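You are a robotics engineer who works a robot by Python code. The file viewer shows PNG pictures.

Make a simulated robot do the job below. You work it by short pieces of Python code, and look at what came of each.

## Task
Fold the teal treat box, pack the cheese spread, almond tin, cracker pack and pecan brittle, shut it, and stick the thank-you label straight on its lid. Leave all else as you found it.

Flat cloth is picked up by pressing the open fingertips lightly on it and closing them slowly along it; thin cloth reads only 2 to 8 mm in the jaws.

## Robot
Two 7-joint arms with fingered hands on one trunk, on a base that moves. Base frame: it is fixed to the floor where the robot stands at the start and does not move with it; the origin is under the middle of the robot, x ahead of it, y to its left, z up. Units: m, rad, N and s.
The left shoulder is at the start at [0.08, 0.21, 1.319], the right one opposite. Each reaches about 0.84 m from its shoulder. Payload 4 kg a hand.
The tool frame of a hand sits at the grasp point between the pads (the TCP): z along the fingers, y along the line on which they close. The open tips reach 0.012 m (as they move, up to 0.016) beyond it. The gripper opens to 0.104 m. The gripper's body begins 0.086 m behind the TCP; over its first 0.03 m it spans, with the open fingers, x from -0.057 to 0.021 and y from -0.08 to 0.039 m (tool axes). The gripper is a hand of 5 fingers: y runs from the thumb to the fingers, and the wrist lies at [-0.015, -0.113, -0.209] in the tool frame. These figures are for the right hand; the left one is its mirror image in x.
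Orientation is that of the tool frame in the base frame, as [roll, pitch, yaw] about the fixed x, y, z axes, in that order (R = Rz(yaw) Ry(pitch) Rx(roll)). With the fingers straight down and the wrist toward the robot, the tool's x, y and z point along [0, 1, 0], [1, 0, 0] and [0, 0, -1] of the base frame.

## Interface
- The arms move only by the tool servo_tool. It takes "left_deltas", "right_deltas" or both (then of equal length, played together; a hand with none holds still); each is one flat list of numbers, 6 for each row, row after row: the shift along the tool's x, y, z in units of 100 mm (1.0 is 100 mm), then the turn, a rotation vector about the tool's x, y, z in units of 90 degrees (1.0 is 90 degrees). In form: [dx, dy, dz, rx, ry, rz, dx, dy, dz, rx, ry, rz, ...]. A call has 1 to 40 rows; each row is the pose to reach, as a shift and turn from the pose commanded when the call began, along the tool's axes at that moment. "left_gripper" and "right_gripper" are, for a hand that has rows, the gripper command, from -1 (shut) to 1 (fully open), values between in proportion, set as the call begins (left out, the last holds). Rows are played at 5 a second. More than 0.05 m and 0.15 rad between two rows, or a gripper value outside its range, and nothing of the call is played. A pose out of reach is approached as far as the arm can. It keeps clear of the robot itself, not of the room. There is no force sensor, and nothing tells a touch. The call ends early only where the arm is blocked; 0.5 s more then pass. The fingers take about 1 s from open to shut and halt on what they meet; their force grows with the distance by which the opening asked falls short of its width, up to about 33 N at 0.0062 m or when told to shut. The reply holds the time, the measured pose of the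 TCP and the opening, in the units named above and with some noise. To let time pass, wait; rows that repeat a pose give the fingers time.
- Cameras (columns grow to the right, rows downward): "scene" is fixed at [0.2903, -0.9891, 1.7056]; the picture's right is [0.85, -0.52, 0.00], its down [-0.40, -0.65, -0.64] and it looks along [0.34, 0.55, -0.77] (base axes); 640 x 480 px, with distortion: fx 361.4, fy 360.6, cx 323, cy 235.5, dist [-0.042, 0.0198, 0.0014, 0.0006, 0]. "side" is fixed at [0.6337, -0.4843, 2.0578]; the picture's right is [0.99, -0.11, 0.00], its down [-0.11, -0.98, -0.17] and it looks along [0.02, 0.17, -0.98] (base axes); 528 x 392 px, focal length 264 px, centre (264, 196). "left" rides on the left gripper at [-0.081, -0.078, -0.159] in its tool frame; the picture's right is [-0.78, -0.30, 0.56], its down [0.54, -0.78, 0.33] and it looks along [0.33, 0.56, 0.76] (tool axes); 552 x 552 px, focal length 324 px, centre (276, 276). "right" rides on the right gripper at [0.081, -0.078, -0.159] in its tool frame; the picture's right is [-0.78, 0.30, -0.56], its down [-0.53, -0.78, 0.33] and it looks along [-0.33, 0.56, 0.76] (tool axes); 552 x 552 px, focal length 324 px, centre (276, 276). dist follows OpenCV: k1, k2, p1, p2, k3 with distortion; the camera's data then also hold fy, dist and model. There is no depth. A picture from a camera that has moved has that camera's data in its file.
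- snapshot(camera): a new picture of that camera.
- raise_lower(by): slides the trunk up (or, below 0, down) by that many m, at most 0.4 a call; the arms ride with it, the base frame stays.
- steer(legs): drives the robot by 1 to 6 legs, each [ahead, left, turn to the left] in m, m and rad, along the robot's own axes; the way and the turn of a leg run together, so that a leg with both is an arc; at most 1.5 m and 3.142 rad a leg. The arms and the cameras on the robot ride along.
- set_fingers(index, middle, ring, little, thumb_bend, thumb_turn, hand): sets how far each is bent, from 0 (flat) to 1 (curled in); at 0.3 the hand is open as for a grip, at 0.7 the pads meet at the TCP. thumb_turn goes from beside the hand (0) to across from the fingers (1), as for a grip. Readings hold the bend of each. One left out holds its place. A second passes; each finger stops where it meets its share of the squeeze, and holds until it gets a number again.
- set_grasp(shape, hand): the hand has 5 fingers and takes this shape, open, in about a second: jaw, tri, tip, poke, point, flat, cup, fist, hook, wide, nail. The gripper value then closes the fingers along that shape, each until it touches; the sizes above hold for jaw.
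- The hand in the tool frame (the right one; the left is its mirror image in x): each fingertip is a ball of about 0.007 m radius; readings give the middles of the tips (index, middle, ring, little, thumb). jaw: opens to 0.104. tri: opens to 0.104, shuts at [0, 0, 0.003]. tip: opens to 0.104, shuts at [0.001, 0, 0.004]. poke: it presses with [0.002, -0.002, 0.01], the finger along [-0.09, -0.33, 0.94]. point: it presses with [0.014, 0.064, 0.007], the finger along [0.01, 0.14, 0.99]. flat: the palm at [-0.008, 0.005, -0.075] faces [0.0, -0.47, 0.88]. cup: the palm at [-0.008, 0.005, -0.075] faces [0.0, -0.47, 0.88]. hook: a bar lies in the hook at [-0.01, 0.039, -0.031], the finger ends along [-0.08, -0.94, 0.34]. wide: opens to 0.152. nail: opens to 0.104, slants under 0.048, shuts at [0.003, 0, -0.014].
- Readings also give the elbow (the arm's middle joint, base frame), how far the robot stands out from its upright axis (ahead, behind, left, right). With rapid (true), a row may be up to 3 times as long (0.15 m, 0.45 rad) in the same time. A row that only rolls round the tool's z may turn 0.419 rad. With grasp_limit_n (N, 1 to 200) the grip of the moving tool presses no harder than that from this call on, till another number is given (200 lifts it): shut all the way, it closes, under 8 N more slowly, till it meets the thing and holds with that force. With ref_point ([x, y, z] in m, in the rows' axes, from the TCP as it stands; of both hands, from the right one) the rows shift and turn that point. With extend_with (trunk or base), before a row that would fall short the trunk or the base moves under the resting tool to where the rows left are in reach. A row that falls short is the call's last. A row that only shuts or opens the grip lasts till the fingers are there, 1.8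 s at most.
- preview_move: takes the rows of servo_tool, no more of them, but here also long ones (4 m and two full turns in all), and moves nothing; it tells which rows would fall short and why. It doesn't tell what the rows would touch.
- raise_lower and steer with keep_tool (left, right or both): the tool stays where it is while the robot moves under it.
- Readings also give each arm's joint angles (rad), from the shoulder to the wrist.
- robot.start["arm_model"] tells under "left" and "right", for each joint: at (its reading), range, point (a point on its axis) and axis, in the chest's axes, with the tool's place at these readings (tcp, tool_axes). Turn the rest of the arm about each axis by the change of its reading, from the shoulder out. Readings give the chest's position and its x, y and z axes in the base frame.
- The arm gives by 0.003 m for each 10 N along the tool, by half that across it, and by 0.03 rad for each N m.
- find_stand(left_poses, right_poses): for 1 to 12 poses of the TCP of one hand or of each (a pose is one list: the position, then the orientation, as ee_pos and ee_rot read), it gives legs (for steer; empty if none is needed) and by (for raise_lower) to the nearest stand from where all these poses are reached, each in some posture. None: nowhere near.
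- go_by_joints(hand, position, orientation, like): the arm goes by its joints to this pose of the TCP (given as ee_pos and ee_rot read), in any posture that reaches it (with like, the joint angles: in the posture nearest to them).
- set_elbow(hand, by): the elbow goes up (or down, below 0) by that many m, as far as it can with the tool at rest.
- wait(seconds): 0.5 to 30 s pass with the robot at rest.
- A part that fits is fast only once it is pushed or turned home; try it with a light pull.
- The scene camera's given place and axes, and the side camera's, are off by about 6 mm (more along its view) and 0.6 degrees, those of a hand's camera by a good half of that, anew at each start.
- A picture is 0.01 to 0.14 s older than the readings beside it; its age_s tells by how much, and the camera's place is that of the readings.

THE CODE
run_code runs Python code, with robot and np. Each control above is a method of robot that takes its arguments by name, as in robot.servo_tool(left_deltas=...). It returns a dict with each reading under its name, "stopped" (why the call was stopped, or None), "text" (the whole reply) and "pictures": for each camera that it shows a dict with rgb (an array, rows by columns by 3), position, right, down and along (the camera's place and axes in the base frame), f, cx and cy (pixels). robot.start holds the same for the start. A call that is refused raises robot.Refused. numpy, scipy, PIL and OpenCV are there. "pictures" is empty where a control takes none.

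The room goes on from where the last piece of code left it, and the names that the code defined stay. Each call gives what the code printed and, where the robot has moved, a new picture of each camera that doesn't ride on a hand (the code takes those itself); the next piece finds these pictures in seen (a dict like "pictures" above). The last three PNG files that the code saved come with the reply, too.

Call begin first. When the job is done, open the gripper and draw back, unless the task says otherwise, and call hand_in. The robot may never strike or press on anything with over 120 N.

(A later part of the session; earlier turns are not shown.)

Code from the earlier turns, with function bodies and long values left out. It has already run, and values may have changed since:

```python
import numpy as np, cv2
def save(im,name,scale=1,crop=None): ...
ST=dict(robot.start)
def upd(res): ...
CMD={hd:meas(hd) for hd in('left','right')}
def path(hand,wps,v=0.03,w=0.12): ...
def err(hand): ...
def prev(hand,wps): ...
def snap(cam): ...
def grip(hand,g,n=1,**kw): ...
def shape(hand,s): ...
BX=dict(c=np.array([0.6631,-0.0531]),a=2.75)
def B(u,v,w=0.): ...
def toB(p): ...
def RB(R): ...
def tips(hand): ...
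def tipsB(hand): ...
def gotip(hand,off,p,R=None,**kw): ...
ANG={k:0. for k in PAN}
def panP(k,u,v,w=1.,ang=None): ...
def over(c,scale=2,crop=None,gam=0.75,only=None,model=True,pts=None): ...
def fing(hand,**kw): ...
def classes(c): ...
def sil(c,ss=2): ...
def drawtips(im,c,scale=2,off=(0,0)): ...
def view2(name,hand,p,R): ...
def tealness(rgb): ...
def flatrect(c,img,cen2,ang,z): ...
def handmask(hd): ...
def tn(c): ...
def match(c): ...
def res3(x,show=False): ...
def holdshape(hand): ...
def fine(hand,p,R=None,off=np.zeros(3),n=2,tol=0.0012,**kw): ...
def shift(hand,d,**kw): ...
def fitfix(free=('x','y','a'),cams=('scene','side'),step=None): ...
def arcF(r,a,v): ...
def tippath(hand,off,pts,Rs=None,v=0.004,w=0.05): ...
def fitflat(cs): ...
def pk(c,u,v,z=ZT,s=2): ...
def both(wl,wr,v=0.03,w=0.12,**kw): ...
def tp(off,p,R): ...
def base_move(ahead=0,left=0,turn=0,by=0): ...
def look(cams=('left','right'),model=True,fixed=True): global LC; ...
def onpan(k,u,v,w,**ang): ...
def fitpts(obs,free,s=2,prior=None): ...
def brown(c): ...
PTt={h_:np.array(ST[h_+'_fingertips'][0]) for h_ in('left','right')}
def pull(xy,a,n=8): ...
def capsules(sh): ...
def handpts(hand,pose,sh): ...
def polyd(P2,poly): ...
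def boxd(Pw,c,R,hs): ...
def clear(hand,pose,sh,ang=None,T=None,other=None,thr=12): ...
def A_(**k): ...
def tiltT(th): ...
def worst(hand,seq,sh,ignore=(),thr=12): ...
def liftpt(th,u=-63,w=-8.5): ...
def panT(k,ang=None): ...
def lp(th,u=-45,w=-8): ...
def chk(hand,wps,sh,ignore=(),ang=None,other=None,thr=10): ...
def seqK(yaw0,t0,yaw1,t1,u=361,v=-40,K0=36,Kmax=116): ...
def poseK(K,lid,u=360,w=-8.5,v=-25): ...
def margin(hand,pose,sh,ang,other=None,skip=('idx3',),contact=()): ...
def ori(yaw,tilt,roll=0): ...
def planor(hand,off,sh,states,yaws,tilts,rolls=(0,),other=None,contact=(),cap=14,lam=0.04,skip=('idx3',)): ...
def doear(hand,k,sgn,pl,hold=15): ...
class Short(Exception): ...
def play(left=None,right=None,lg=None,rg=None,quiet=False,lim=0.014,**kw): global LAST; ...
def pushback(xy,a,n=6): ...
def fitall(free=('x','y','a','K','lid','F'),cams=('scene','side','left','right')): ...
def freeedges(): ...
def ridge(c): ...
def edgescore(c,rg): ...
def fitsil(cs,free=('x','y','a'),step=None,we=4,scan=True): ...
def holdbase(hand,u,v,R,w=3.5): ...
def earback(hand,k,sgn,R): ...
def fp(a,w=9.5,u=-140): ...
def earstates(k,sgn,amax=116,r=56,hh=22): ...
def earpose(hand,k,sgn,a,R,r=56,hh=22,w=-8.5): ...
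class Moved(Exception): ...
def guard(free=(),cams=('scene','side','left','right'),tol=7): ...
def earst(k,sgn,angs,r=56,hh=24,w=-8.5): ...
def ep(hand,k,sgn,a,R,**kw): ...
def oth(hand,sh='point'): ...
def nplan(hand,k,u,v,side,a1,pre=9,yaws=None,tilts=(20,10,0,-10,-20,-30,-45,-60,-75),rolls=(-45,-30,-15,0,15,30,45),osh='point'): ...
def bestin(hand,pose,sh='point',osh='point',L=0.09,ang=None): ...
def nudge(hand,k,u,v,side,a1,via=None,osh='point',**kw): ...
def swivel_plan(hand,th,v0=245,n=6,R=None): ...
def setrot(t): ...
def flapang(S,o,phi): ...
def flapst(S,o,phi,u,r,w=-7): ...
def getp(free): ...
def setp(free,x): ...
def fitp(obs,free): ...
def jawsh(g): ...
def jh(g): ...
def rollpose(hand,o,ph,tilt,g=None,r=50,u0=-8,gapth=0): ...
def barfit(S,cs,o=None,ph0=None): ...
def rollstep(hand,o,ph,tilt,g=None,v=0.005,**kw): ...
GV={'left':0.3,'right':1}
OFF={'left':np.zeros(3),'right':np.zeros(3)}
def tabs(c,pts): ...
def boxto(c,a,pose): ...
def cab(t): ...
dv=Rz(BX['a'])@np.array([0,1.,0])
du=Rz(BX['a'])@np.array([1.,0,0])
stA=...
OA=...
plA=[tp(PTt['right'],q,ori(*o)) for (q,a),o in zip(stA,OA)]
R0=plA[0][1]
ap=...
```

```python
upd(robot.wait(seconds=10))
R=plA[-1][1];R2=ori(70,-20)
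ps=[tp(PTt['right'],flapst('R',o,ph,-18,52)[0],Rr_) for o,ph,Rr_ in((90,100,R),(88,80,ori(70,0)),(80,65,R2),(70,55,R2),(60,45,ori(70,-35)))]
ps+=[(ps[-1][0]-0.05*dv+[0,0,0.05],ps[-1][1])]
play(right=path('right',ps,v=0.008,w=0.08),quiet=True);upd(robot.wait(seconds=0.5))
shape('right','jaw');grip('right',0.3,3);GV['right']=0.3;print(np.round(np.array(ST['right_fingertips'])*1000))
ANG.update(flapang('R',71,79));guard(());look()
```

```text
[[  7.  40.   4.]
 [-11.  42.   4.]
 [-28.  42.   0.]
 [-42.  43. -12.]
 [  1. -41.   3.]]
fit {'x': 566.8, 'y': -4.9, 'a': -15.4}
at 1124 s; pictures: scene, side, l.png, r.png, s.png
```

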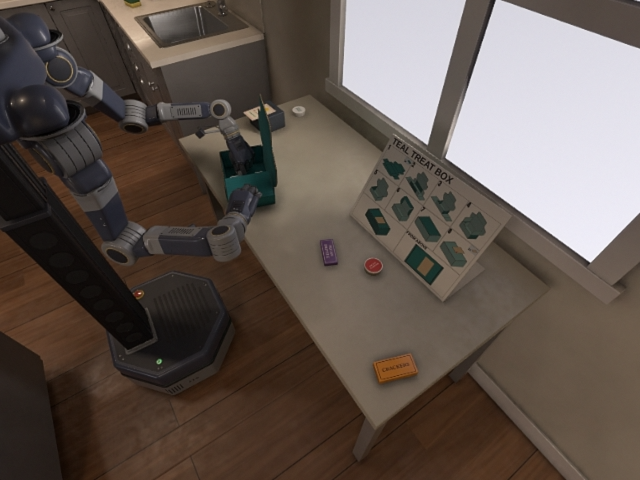

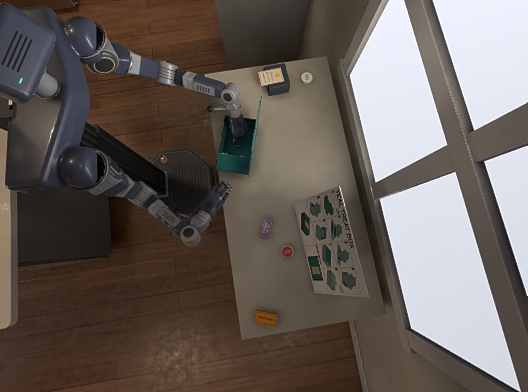

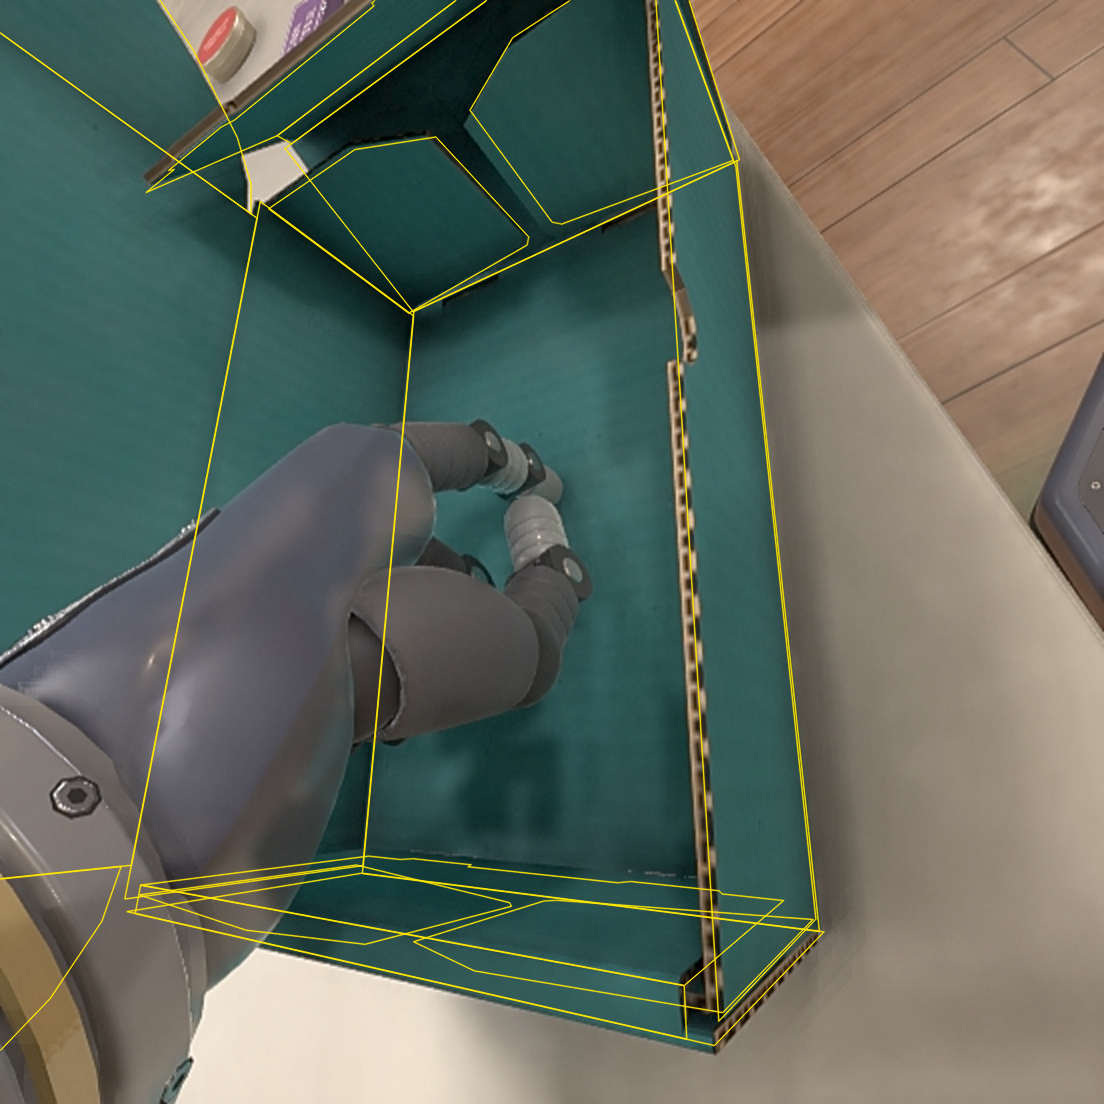

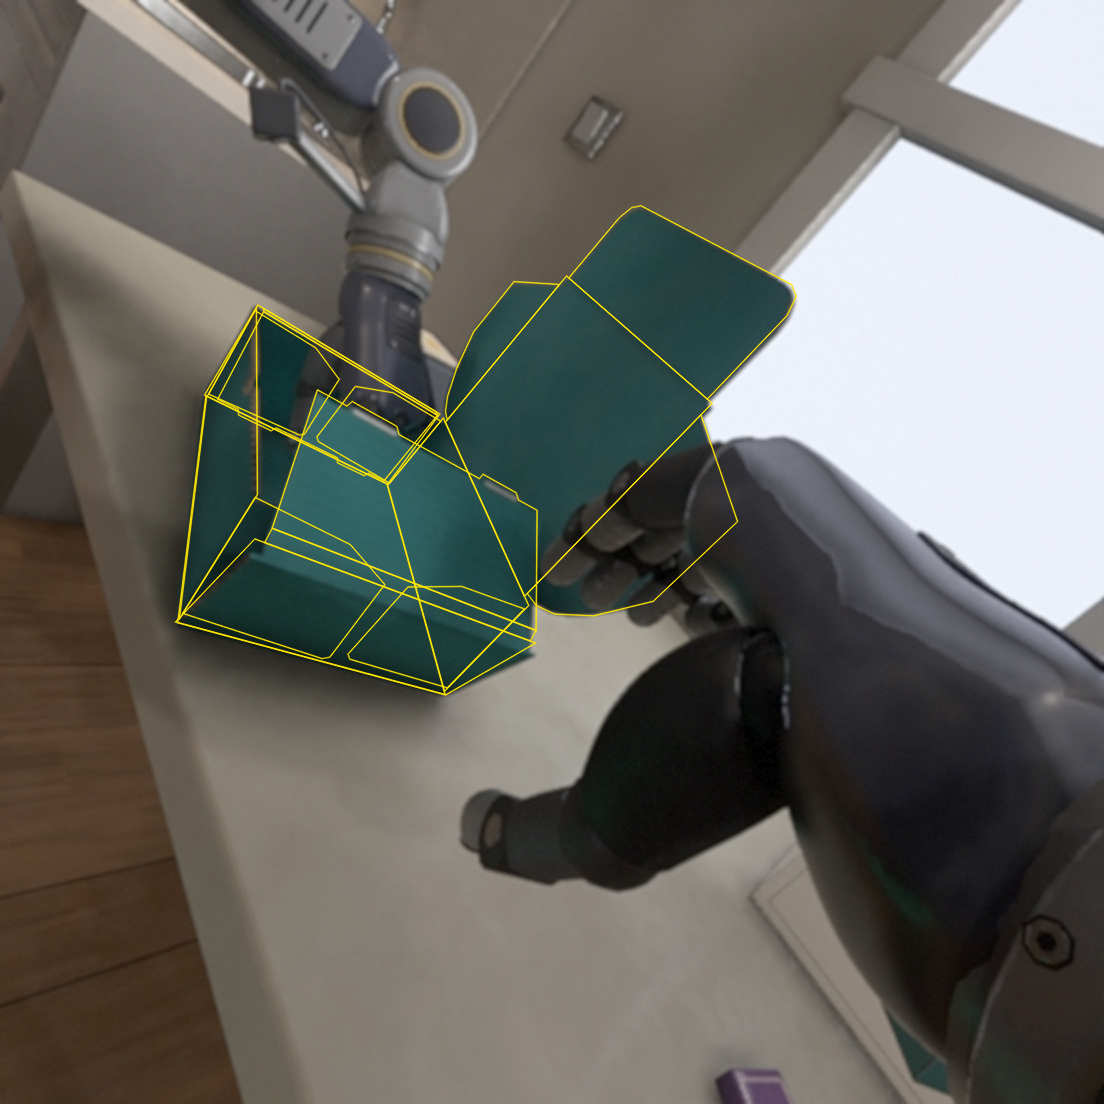

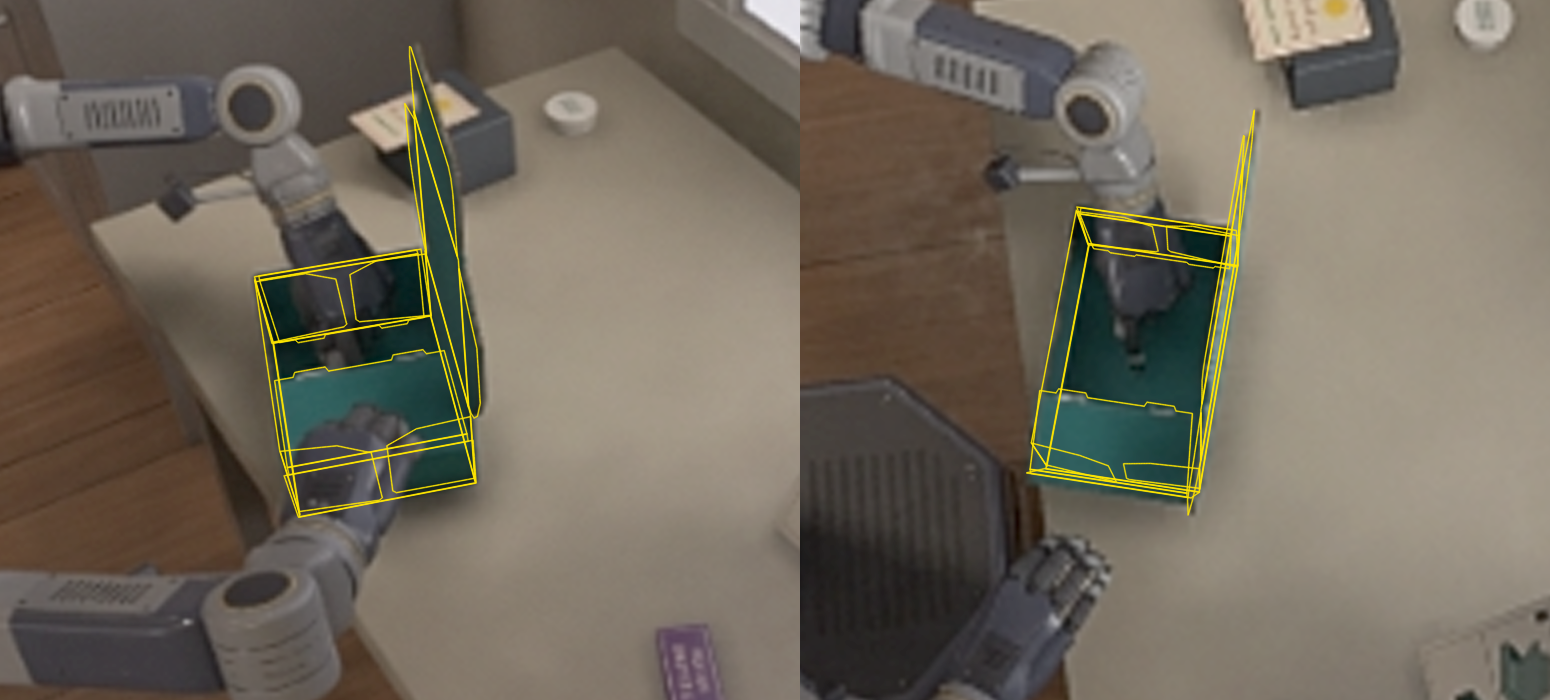

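```python
ANG.update(flapang('R',67,82))
seqB=[(67,82,-42,0.3),(78,81,-42,0.3),(90,83,-40,0.3),(90,95,-35,None),(90,107,-28,None),(90,119,-21,None),(90,131,-14,None),(90,143,-8,None),(90,155,-3,None)]
PB=[rollpose('right',*s,gapth=1,r=52) for s in seqB]
p0=PB[0][0];pre=(p0[0]-0.008*dv+[0,0,0.012],p0[1]);pre2=(p0[0]-0.03*dv+[0,0,0.04],p0[1])
o_=chk('right',[pre2,pre],jawsh(0.3),other=oth('right'));r_=prev('right',[pre2,pre]+[b[0] for b in PB])
assert 'short' not in r_['text'] and not o_
play(right=path('right',[pre2]),quiet=True);play(right=path('right',[pre],v=0.01),quiet=True)
es=[]
for i in range(3): upd(robot.wait(seconds=0.5));es.append(err('right')[0])
OFF['right']=np.mean(es,0);print(OFF)
for s in seqB: rollstep('right',*s,gapth=1,r=52)
guard(());look(fixed=False)
```

```text
chk right {}
every row is in reach
right fingertips at the last pose, as now bent (base frame): [[0.534, -0.066, 0.838], [0.551, -0.07, 0.838], [0.568, -0.073, 0.843], [0.581, -0.077, 0.855], [0.519, -0.146, 0.835]]
{'left': array([ 0.0005,  0.0008, -0.0028]), 'right': array([-0.0027, -0.0001,  0.0018])}
82 g 0.30 mid [   3.7 -108.4  113.3] thumb [  -6.6 -170.5   58. ] err [ 0.6 -0.6 -1. ] gap 0.0676
81 g 0.30 mid [  3.3 -88.5 109.9] thumb [  -7.  -150.6   54.6] err [ 0.  -1.3 -1. ] gap 0.0675
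83 g 0.30 mid [  4.3 -66.8  99.4] thumb [  -6.4 -132.3   46.1] err [ 0.8 -2.5 -0.5] gap 0.0678
95 g 0.25 mid [  4.  -63.1  88.8] thumb [  -6.1 -130.5   43.1] err [ 1.3 -1.4  0.4] gap 0.0655
107 g 0.14 mid [  4.9 -67.1  74.7] thumb [  -5.  -128.1   42.7] err [ 1.8 -2.2 -0.4] gap 0.0533
119 g 0.02 mid [  3.6 -65.2  64. ] thumb [  -7.6 -129.8   40.5] err [ 0.4 -1.6 -1.4] gap 0.0531
131 g -0.12 mid [  4.5 -71.4  54.7] thumb [  -5.8 -127.8   41.1] err [ 1.4 -1.1 -0.2] gap 0.042
143 g -0.27 mid [  4.1 -80.1  44.1] thumb [  -7.5 -128.3   36.3] err [ 0.2 -2.6 -2.1] gap 0.0351
155 g -0.43 mid [  4.8 -86.5  37.8] thumb [  -7.2 -127.2   37.5] err [ 1.  -1.5 -0.7] gap 0.0294
fit {'x': 566.5, 'y': -5.6, 'a': -15.6}
at 1145 s; pictures: scene, side, l.png, r.png
```

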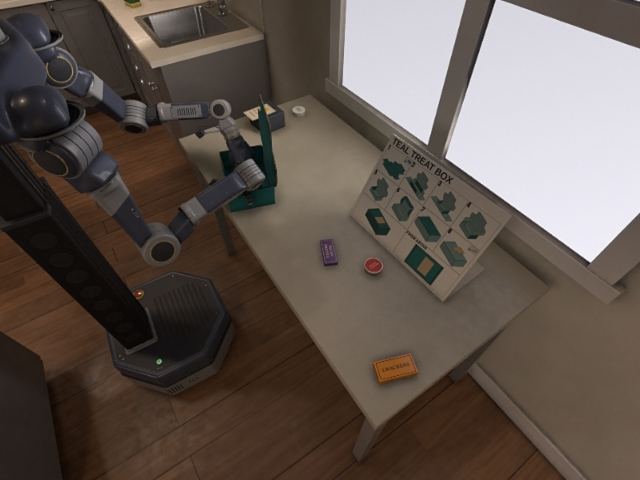

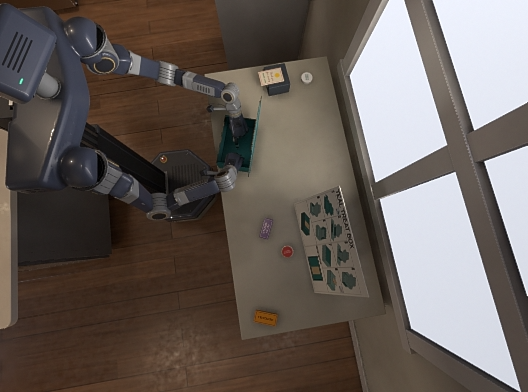

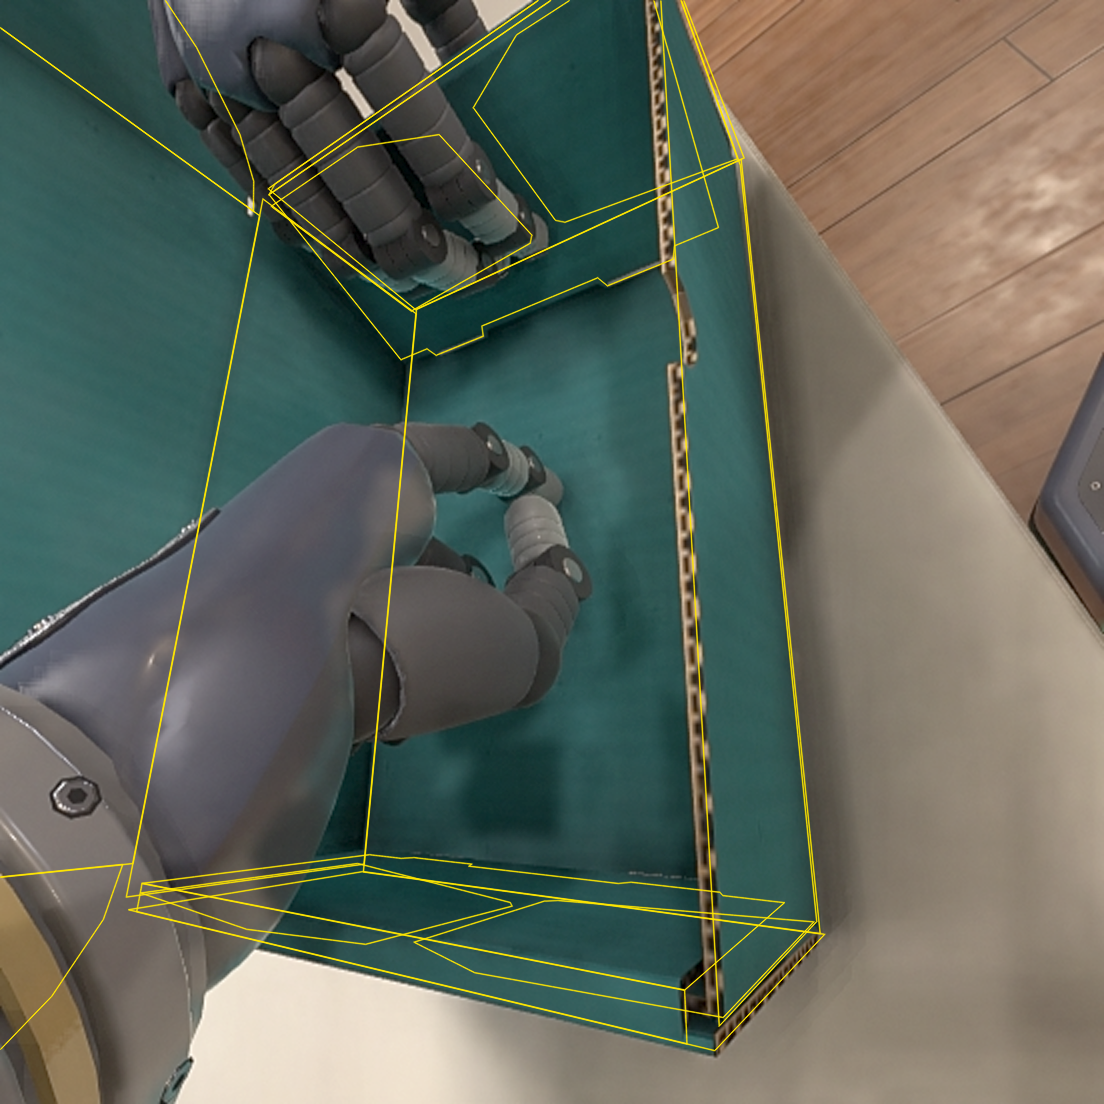

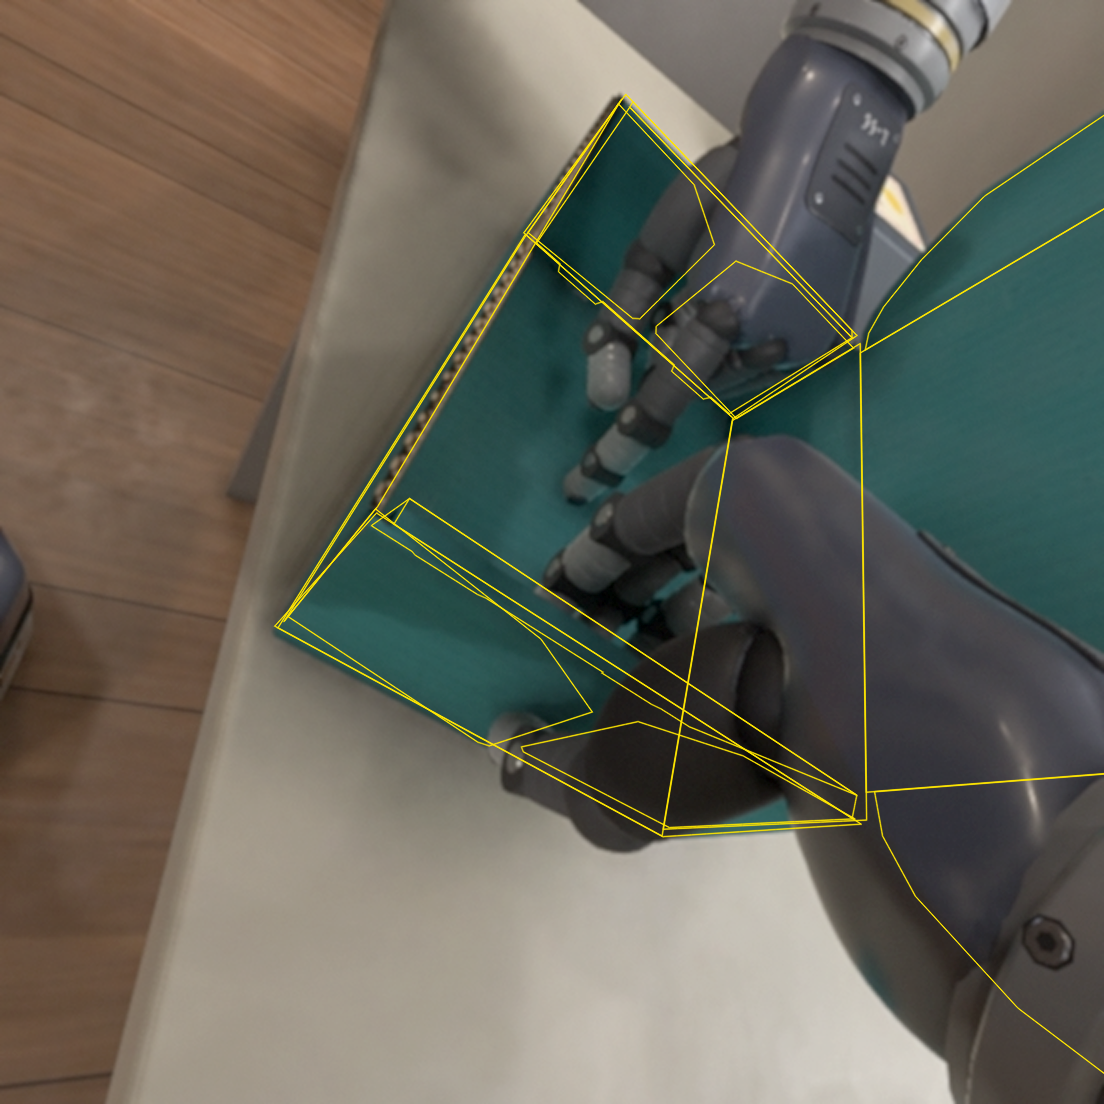

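```python
R=ori(90,0)
play(right=path('right',[(B(-8,-111,37)-OFF['right'],R)],v=0.004),quiet=True);grip('right',-0.62,2)
play(right=path('right',[(B(-8,-114,38)-OFF['right'],R)],v=0.004),quiet=True)
grip('right',-1,5,grasp_limit_n=30);GV['right']=-1
for i in range(6):
    T=tipsB('right');print(T[1],T[4],ST['right_finger_gap'],np.round((err('right')[0]-OFF['right'])*1000,1))
    if i==1: play(right=path('right',[(B(-8,-116.5,37.5)-OFF['right'],R)],v=0.003),quiet=True)
    upd(robot.wait(seconds=0.7))
ANG.update(flapang('R',90,180));guard(());c=snap('left');save(np.hstack([over(c,5,(170,50,370,210),model=m) for m in(False,True)]),'a.png')
```

```text
[   5.5 -104.7   32.4] [  -5.2 -123.3   35.7] 0.0118 [ 2.5 -3.3 -2.3]
[   6.2 -104.4   32. ] [  -5.1 -123.4   35.7] 0.0117 [ 2.5 -3.4 -2.3]
[   5.2 -104.    33.4] [  -6.7 -123.3   35. ] 0.0112 [ 2.3 -0.3 -0.5]
[   5.2 -104.    33.4] [  -6.7 -123.3   35. ] 0.0112 [ 2.3 -0.3 -0.5]
[   5.1 -104.    33.4] [  -6.8 -123.3   35. ] 0.0112 [ 2.2 -0.3 -0.5]
[   5.2 -104.    33.4] [  -6.7 -123.3   35. ] 0.0112 [ 2.3 -0.3 -0.5]
fit {'x': 567.2, 'y': -3.4, 'a': -15.6}
at 1154 s; pictures: scene, side, a.png
```

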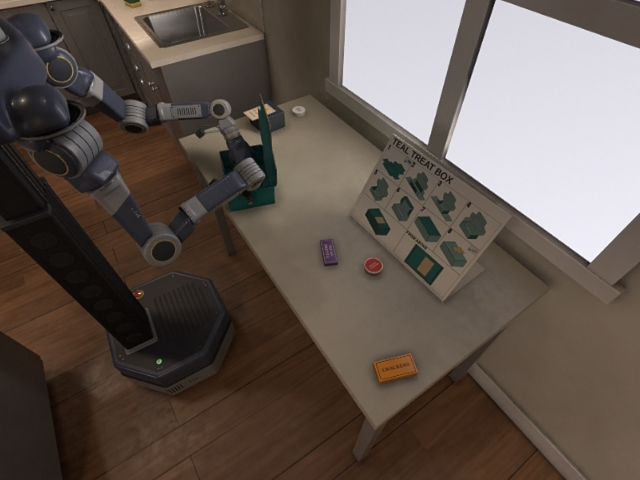

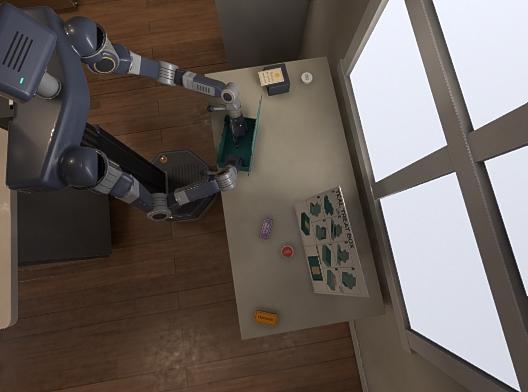

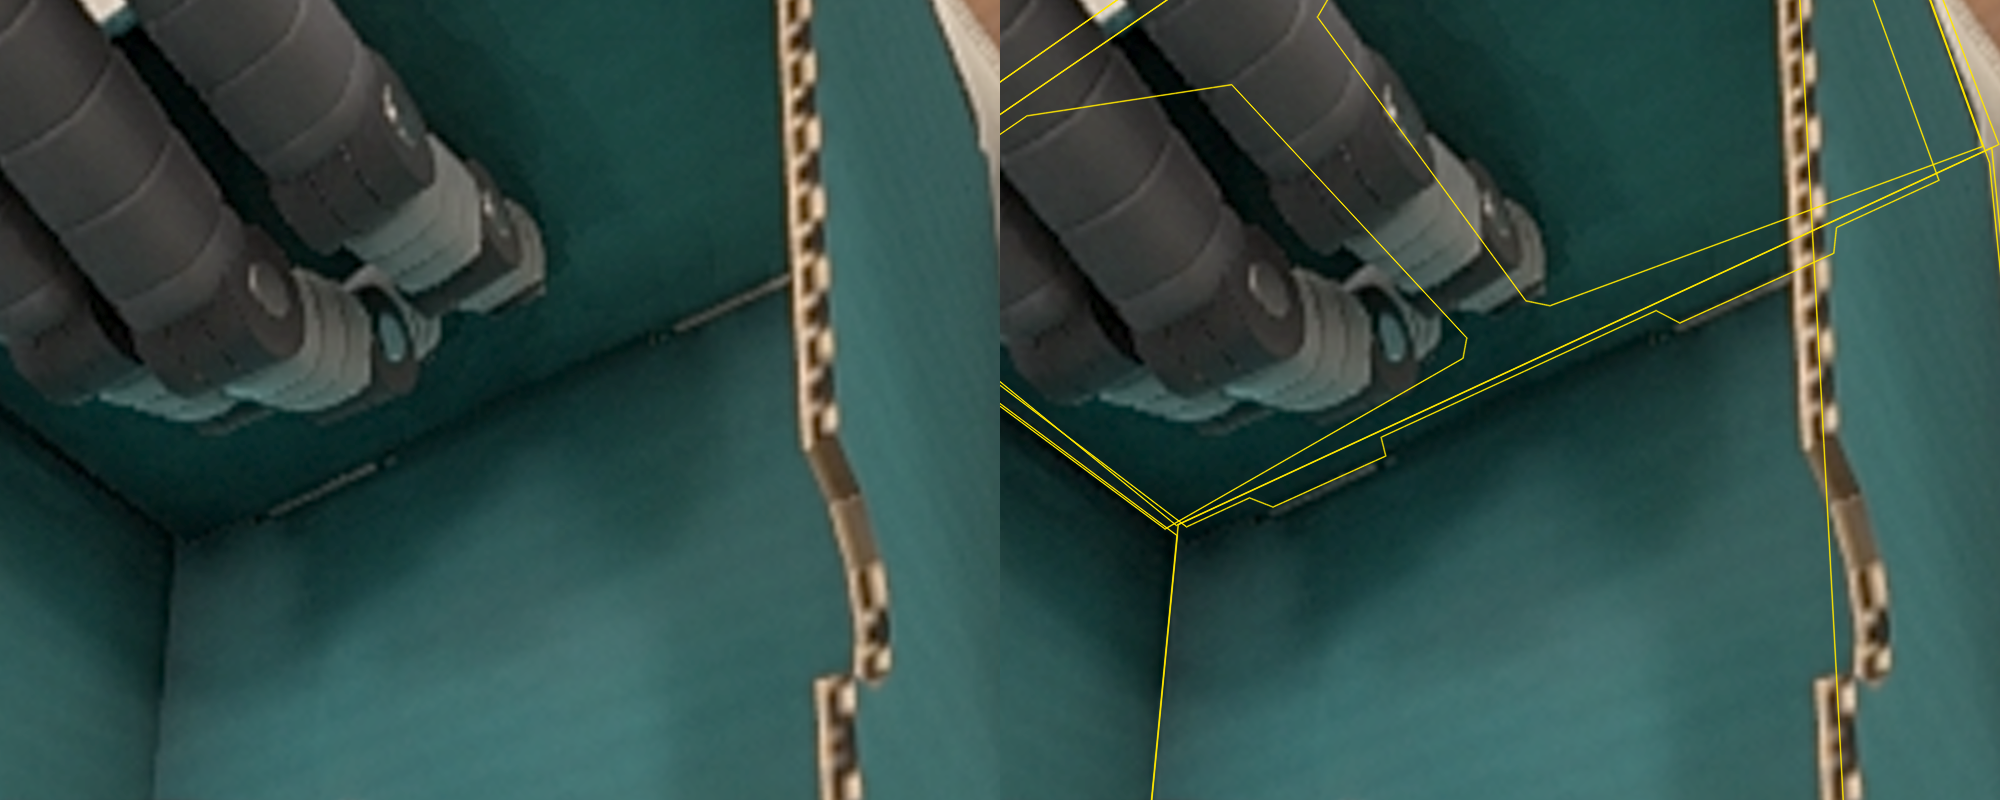

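```python
upd(robot.wait(seconds=4))
grip('right',-0.55,3);grip('right',-0.2,3);GV['right']=-0.2
play(right=path('right',[(CMD['right'][0]+[0,0,0.085],None)],v=0.015),quiet=True);upd(robot.wait(seconds=2))
c=snap('left');save(np.hstack([over(c,5,(170,50,370,210),model=False),over(c,5,(170,390,370,550),model=False)]),'a.png');guard(('K','F'));look(('right',))
```

```text
fit {'x': 567.4, 'y': -3.2, 'a': -15.4, 'K': 86.5, 'F': 88.2}
at 1165 s; pictures: scene, side, a.png, r.png, s.png
```

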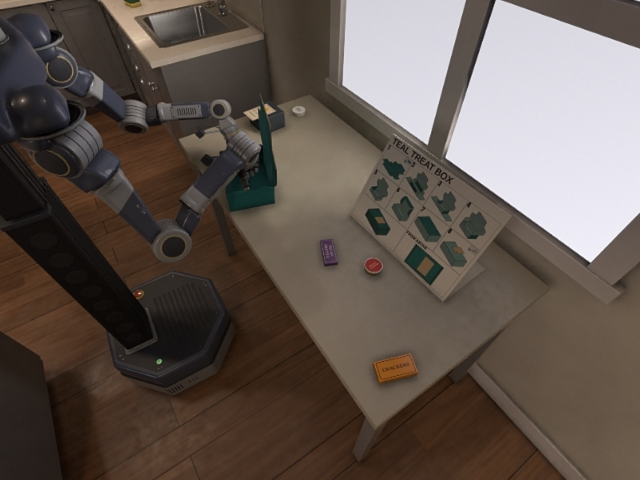

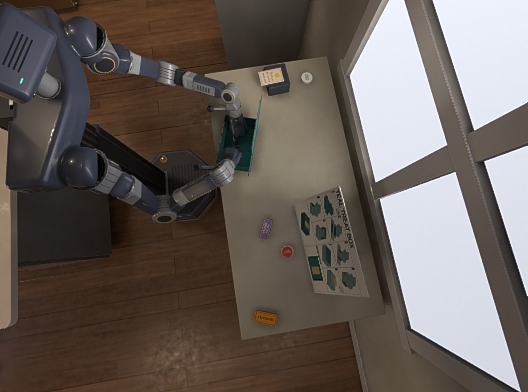

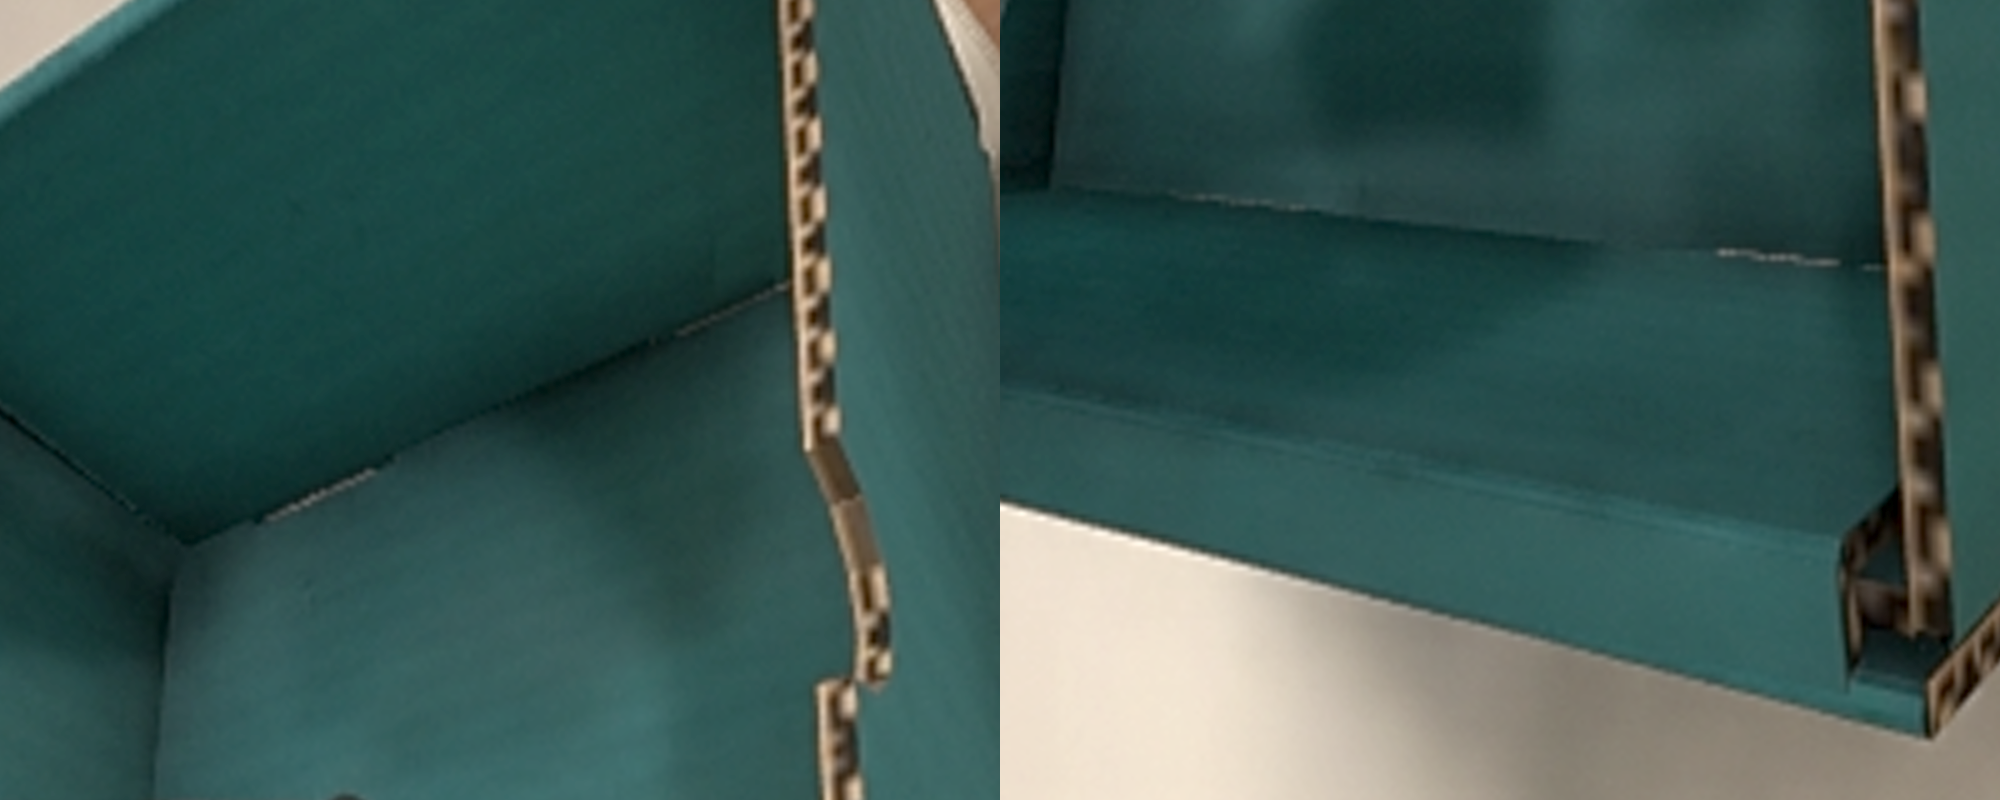

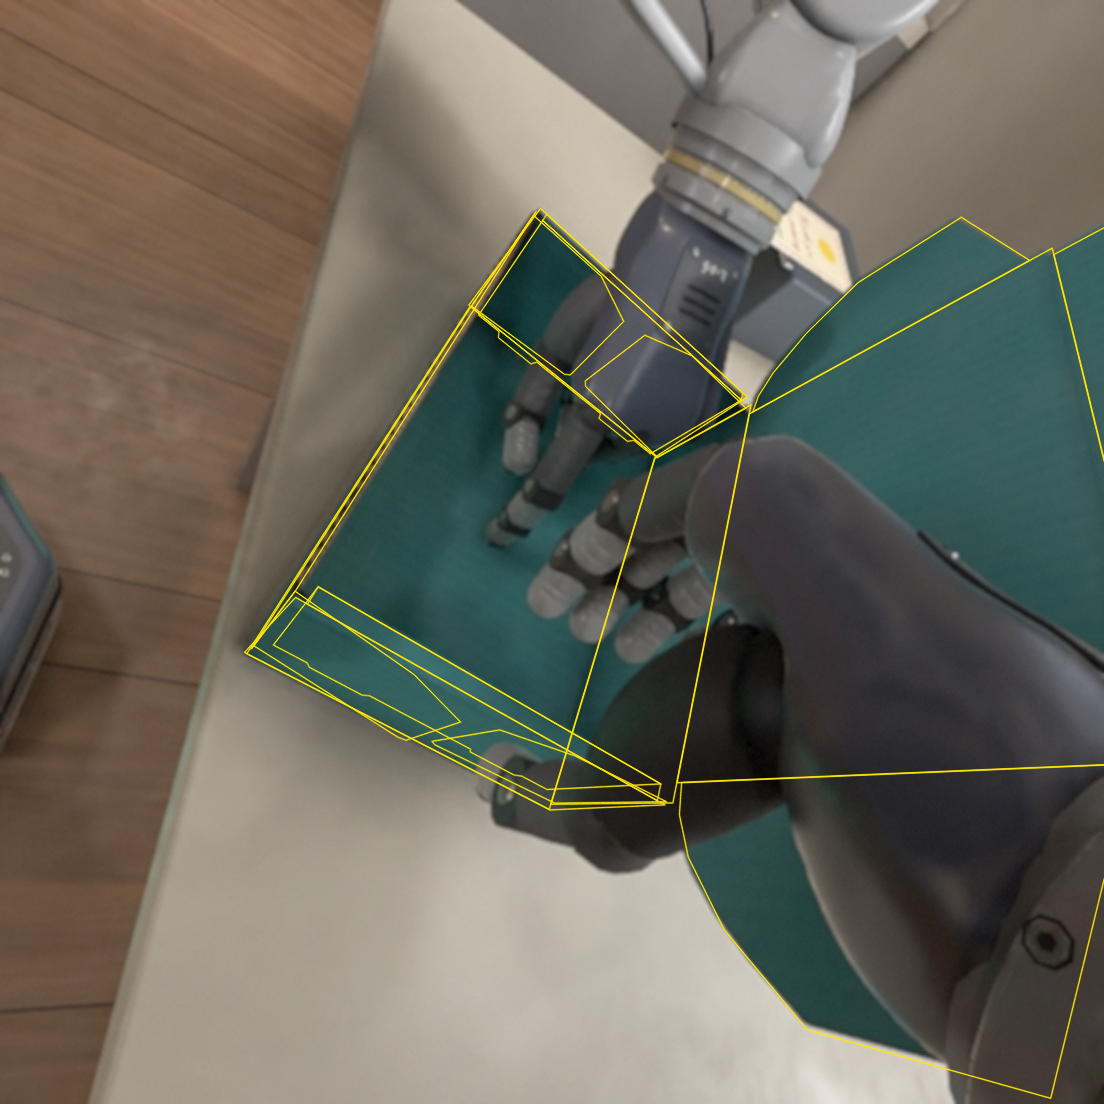

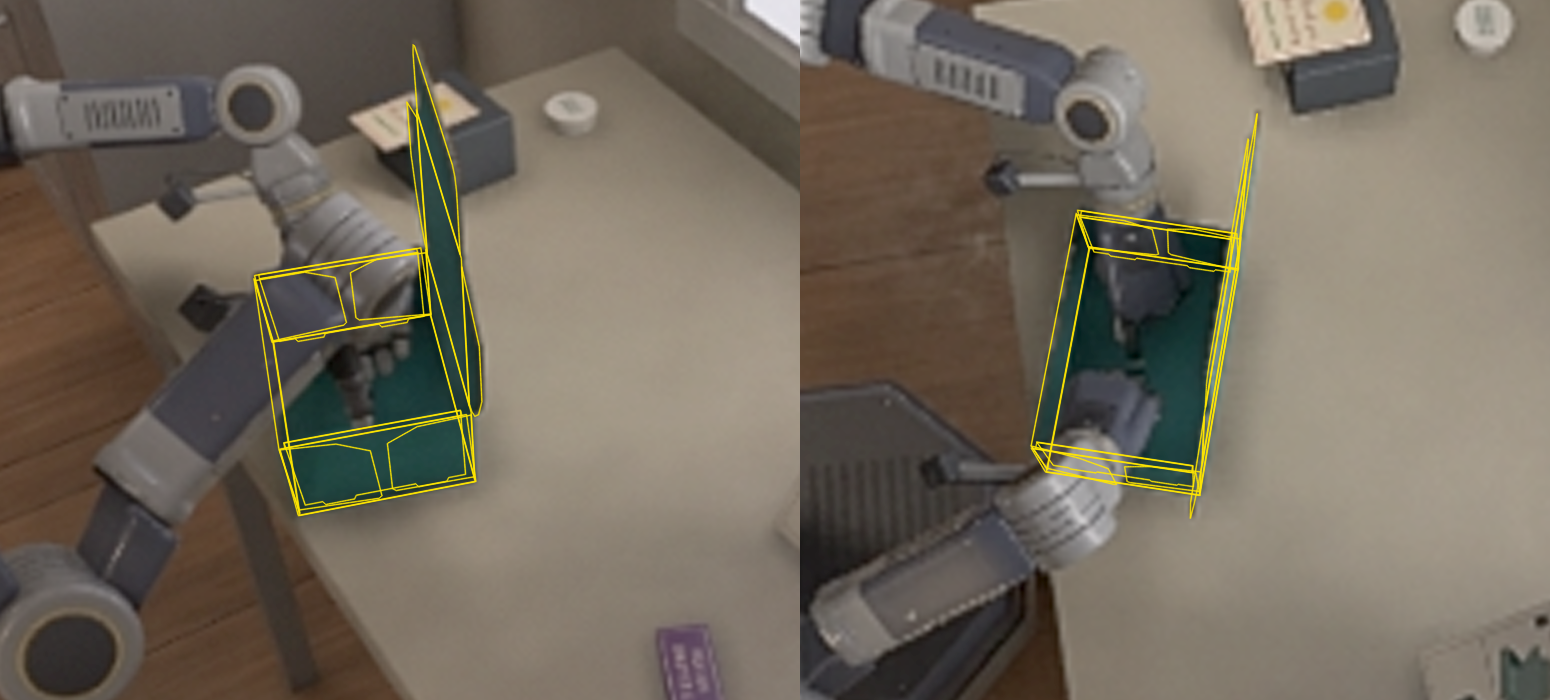

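```python
for k in('FL','FR','KL','KR'): ANG[k]=90
play(right=path('right',[(CMD['right'][0]-0.05*du-0.08*dv+[0,0,0.03],ori(55,-10))]),quiet=True);shape('right','point')
gotip('left',PTt['left'],B(-4,-8,20),v=0.008)
wl=[tp(PTt['left'],B(-15,10,125),CMD['left'][1]),tp(PTt['left'],B(-120,110,150),ori(-15,-25))]
chk('left',wl,'point',other=oth('left'));play(left=path('left',wl),quiet=True);upd(robot.wait(seconds=0.5));guard(('K','F'))
Rl=ori(-5,-35);Rr=ori(25,-35)
pl=lambda u,w:tp(PTt['left'],B(u,100,w),Rl)
pr=lambda u,w:tp(PTt['right'],B(u,-100,w),Rr)
print(clear('left',pl(-85,22),'point'),clear('right',pr(-85,22),'point'))
wl=[pl(-115,90),pl(-100,22)];wr=[pr(-115,90),pr(-100,22)]
chk('left',wl,'point');chk('right',wr,'point')
cT,aT=np.array([0.60,-0.02]),0;ts=np.linspace(0,1,9)[1:]
ml=[boxto(BX['c']+(cT-BX['c'])*t,BX['a']+(aT-BX['a'])*t,pl(-85,22)) for t in ts];mr=[boxto(BX['c']+(cT-BX['c'])*t,BX['a']+(aT-BX['a'])*t,pr(-85,22)) for t in ts]
print(ml[-1][0]-pl(-85,22)[0],mr[-1][0]-pr(-85,22)[0])
_=prev('left',wl+ml);_=prev('right',wr+mr)
```

```text
left [0.5687 0.0575 0.8239] err mm [ 3.1  3.4 -2.6] deg [-0.1 -0.2 -0.1] gap 0.0959
chk left {}
fit {'x': 567.9, 'y': -3.3, 'a': -15.4, 'K': 86.8, 'F': 88.1}
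{'idx3/F': -1, 'idx2/F': 3, 'mid2/table': 3, 'th2/table': 3, 'mid3/table': 4, 'ring2/table': 5, 'th3/table': 5, 'ring3/table': 6, 'idx3/FL': 9, 'idx2/FL': 9, 'idx3/IL': 10, 'idx3/OL': 11, 'idx2/OL': 11, 'idx2/IL': 12, 'th1/table': 12} {'idx3/F': -2, 'idx2/F': 1, 'idx2/FR': 7, 'idx3/FR': 8, 'idx2/OR': 9, 'idx3/IR': 9, 'idx2/IR': 9, 'idx3/OR': 10}
chk left {'mid2/table': 3, 'th2/table': 3, 'mid3/table': 4, 'ring2/table': 5, 'th3/table': 5, 'ring3/table': 6}
chk right {}
[-0.0042 -0.0485 -0.    ] [ 0.0634 -0.0549 -0.    ]
every row is in reach
left fingertips at the last pose, as now bent (base frame): [[0.515, 0.082, 0.82], [0.428, 0.113, 0.827], [0.424, 0.129, 0.829], [0.423, 0.141, 0.833], [0.474, 0.081, 0.824]]
every row is in reach
right fingertips at the last pose, as now bent (base frame): [[0.514, -0.121, 0.822], [0.442, -0.181, 0.829], [0.444, -0.197, 0.832], [0.447, -0.209, 0.835], [0.475, -0.135, 0.826]]
at 1173 s; pictures: scene, side
```

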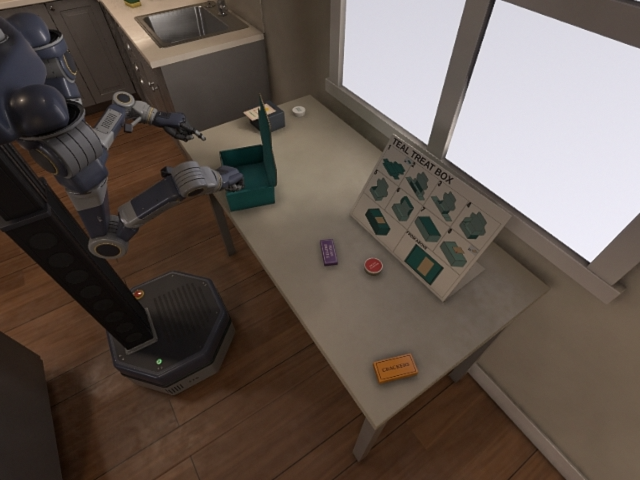

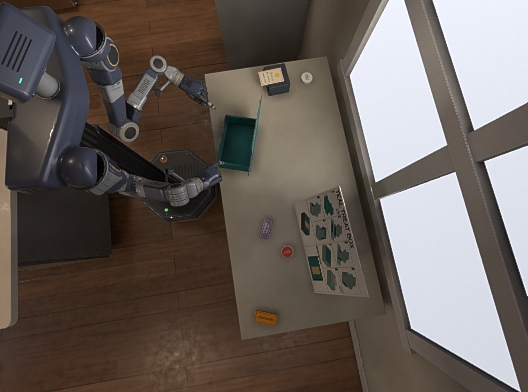

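```python
shape('left','jaw');shape('right','jaw')
def wallgrip(w=50): return (B(-10,116,w),ori(-90,0)),(B(-10,-116,w),ori(90,0))
gl,gr=wallgrip();up=lambda p,d:(p[0]+[0,0,d],p[1])
wl=[tp(np.zeros(3),B(-70,170,170),ori(-55,-10)),up(gl,0.07)];wr=[tp(np.zeros(3),B(-70,-170,170),ori(65,-10)),up(gr,0.07)]
chk('left',wl+[gl],jawsh(-0.3));chk('right',wr+[gr],jawsh(-0.3))
cT,aT=np.array([0.60,-0.055]),0;ts=np.linspace(0,1,9)[1:]
mk=lambda p:[boxto(BX['c']+(cT-BX['c'])*t,BX['a']+(aT-BX['a'])*t,p) for t in ts]
r1=prev('left',wl+[gl]+mk(gl));r2=prev('right',wr+[gr]+mk(gr))
assert 'short' not in r1['text']+r2['text']
both(wl,wr,lg=-0.3,rg=-0.3);both([gl],[gr],v=0.012)
play(left=[CMD['left']]*6,right=[CMD['right']]*6,lg=-1,rg=-1,grasp_limit_n=8)
both(mk(gl),mk(gr),v=0.008,w=0.05)
play(left=[CMD['left']]*4,right=[CMD['right']]*4,lg=-0.3,rg=-0.3,quiet=True)
both([up(CMD['left'],0.08)],[up(CMD['right'],0.08)],v=0.015,quiet=True);upd(robot.wait(seconds=0.5))
BX['c']=cT.copy();BX['a']=aT;fitall(('x','y','a'));fitall(('x','y','a','K','F'));look()
```

```text
chk left {'lit3/SL': 9, 'lit3/IL': 9}
chk right {'lit3/SR': 9, 'lit3/IR': 9}
every row is in reach
left fingertips at the last pose, as now bent (base frame): [[0.585, 0.005, 0.845], [0.602, 0.004, 0.844], [0.619, 0.003, 0.848], [0.634, 0.009, 0.866], [0.591, 0.123, 0.846]]
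every row is in reach
right fingertips at the last pose, as now bent (base frame): [[0.583, -0.114, 0.848], [0.6, -0.113, 0.846], [0.616, -0.113, 0.85], [0.632, -0.115, 0.869], [0.588, -0.231, 0.849]]
left [0.5916 0.1147 0.9197] err mm [2.5 3.5 0.2] deg [-0.2 -0.   0.1] gap 0.0343
right [ 0.5257 -0.1131  0.9195] err mm [-1.7 -0.7  0. ] deg [-0.2 -0.1 -0.1] gap 0.0347
left [0.5888 0.1124 0.8491] err mm [-0.3  1.2 -0.4] deg [-0.2 -0.1  0.1] gap 0.0343
right [ 0.5266 -0.1134  0.8482] err mm [-0.8 -1.  -1.3] deg [-0.1  0.1  0.2] gap 0.0347
left [0.5896 0.112  0.8489] err mm [ 0.5  0.8 -0.6] deg [-0.1 -0.1 -0.1] gap 0.0049
right [ 0.5273 -0.1136  0.8484] err mm [-0.1 -1.2 -1.1] deg [-0.2  0.1  0.6] gap 0.0051
left [0.5914 0.0635 0.8478] err mm [ 1.4  2.5 -1.7] deg [ 0.2 -0.  -0.7] gap 0.0037
right [ 0.5892 -0.1716  0.8502] err mm [-0.8 -0.6  0.7] deg [-0.1  0.1  0.3] gap 0.0055
fit {'x': 599.8, 'y': -54.9, 'a': -0.3}
fit {'x': 599.8, 'y': -54.9, 'a': -0.3, 'K': 87.0, 'F': 88.2}
at 1190 s; pictures: scene, side, l.png, r.png, s.png
```

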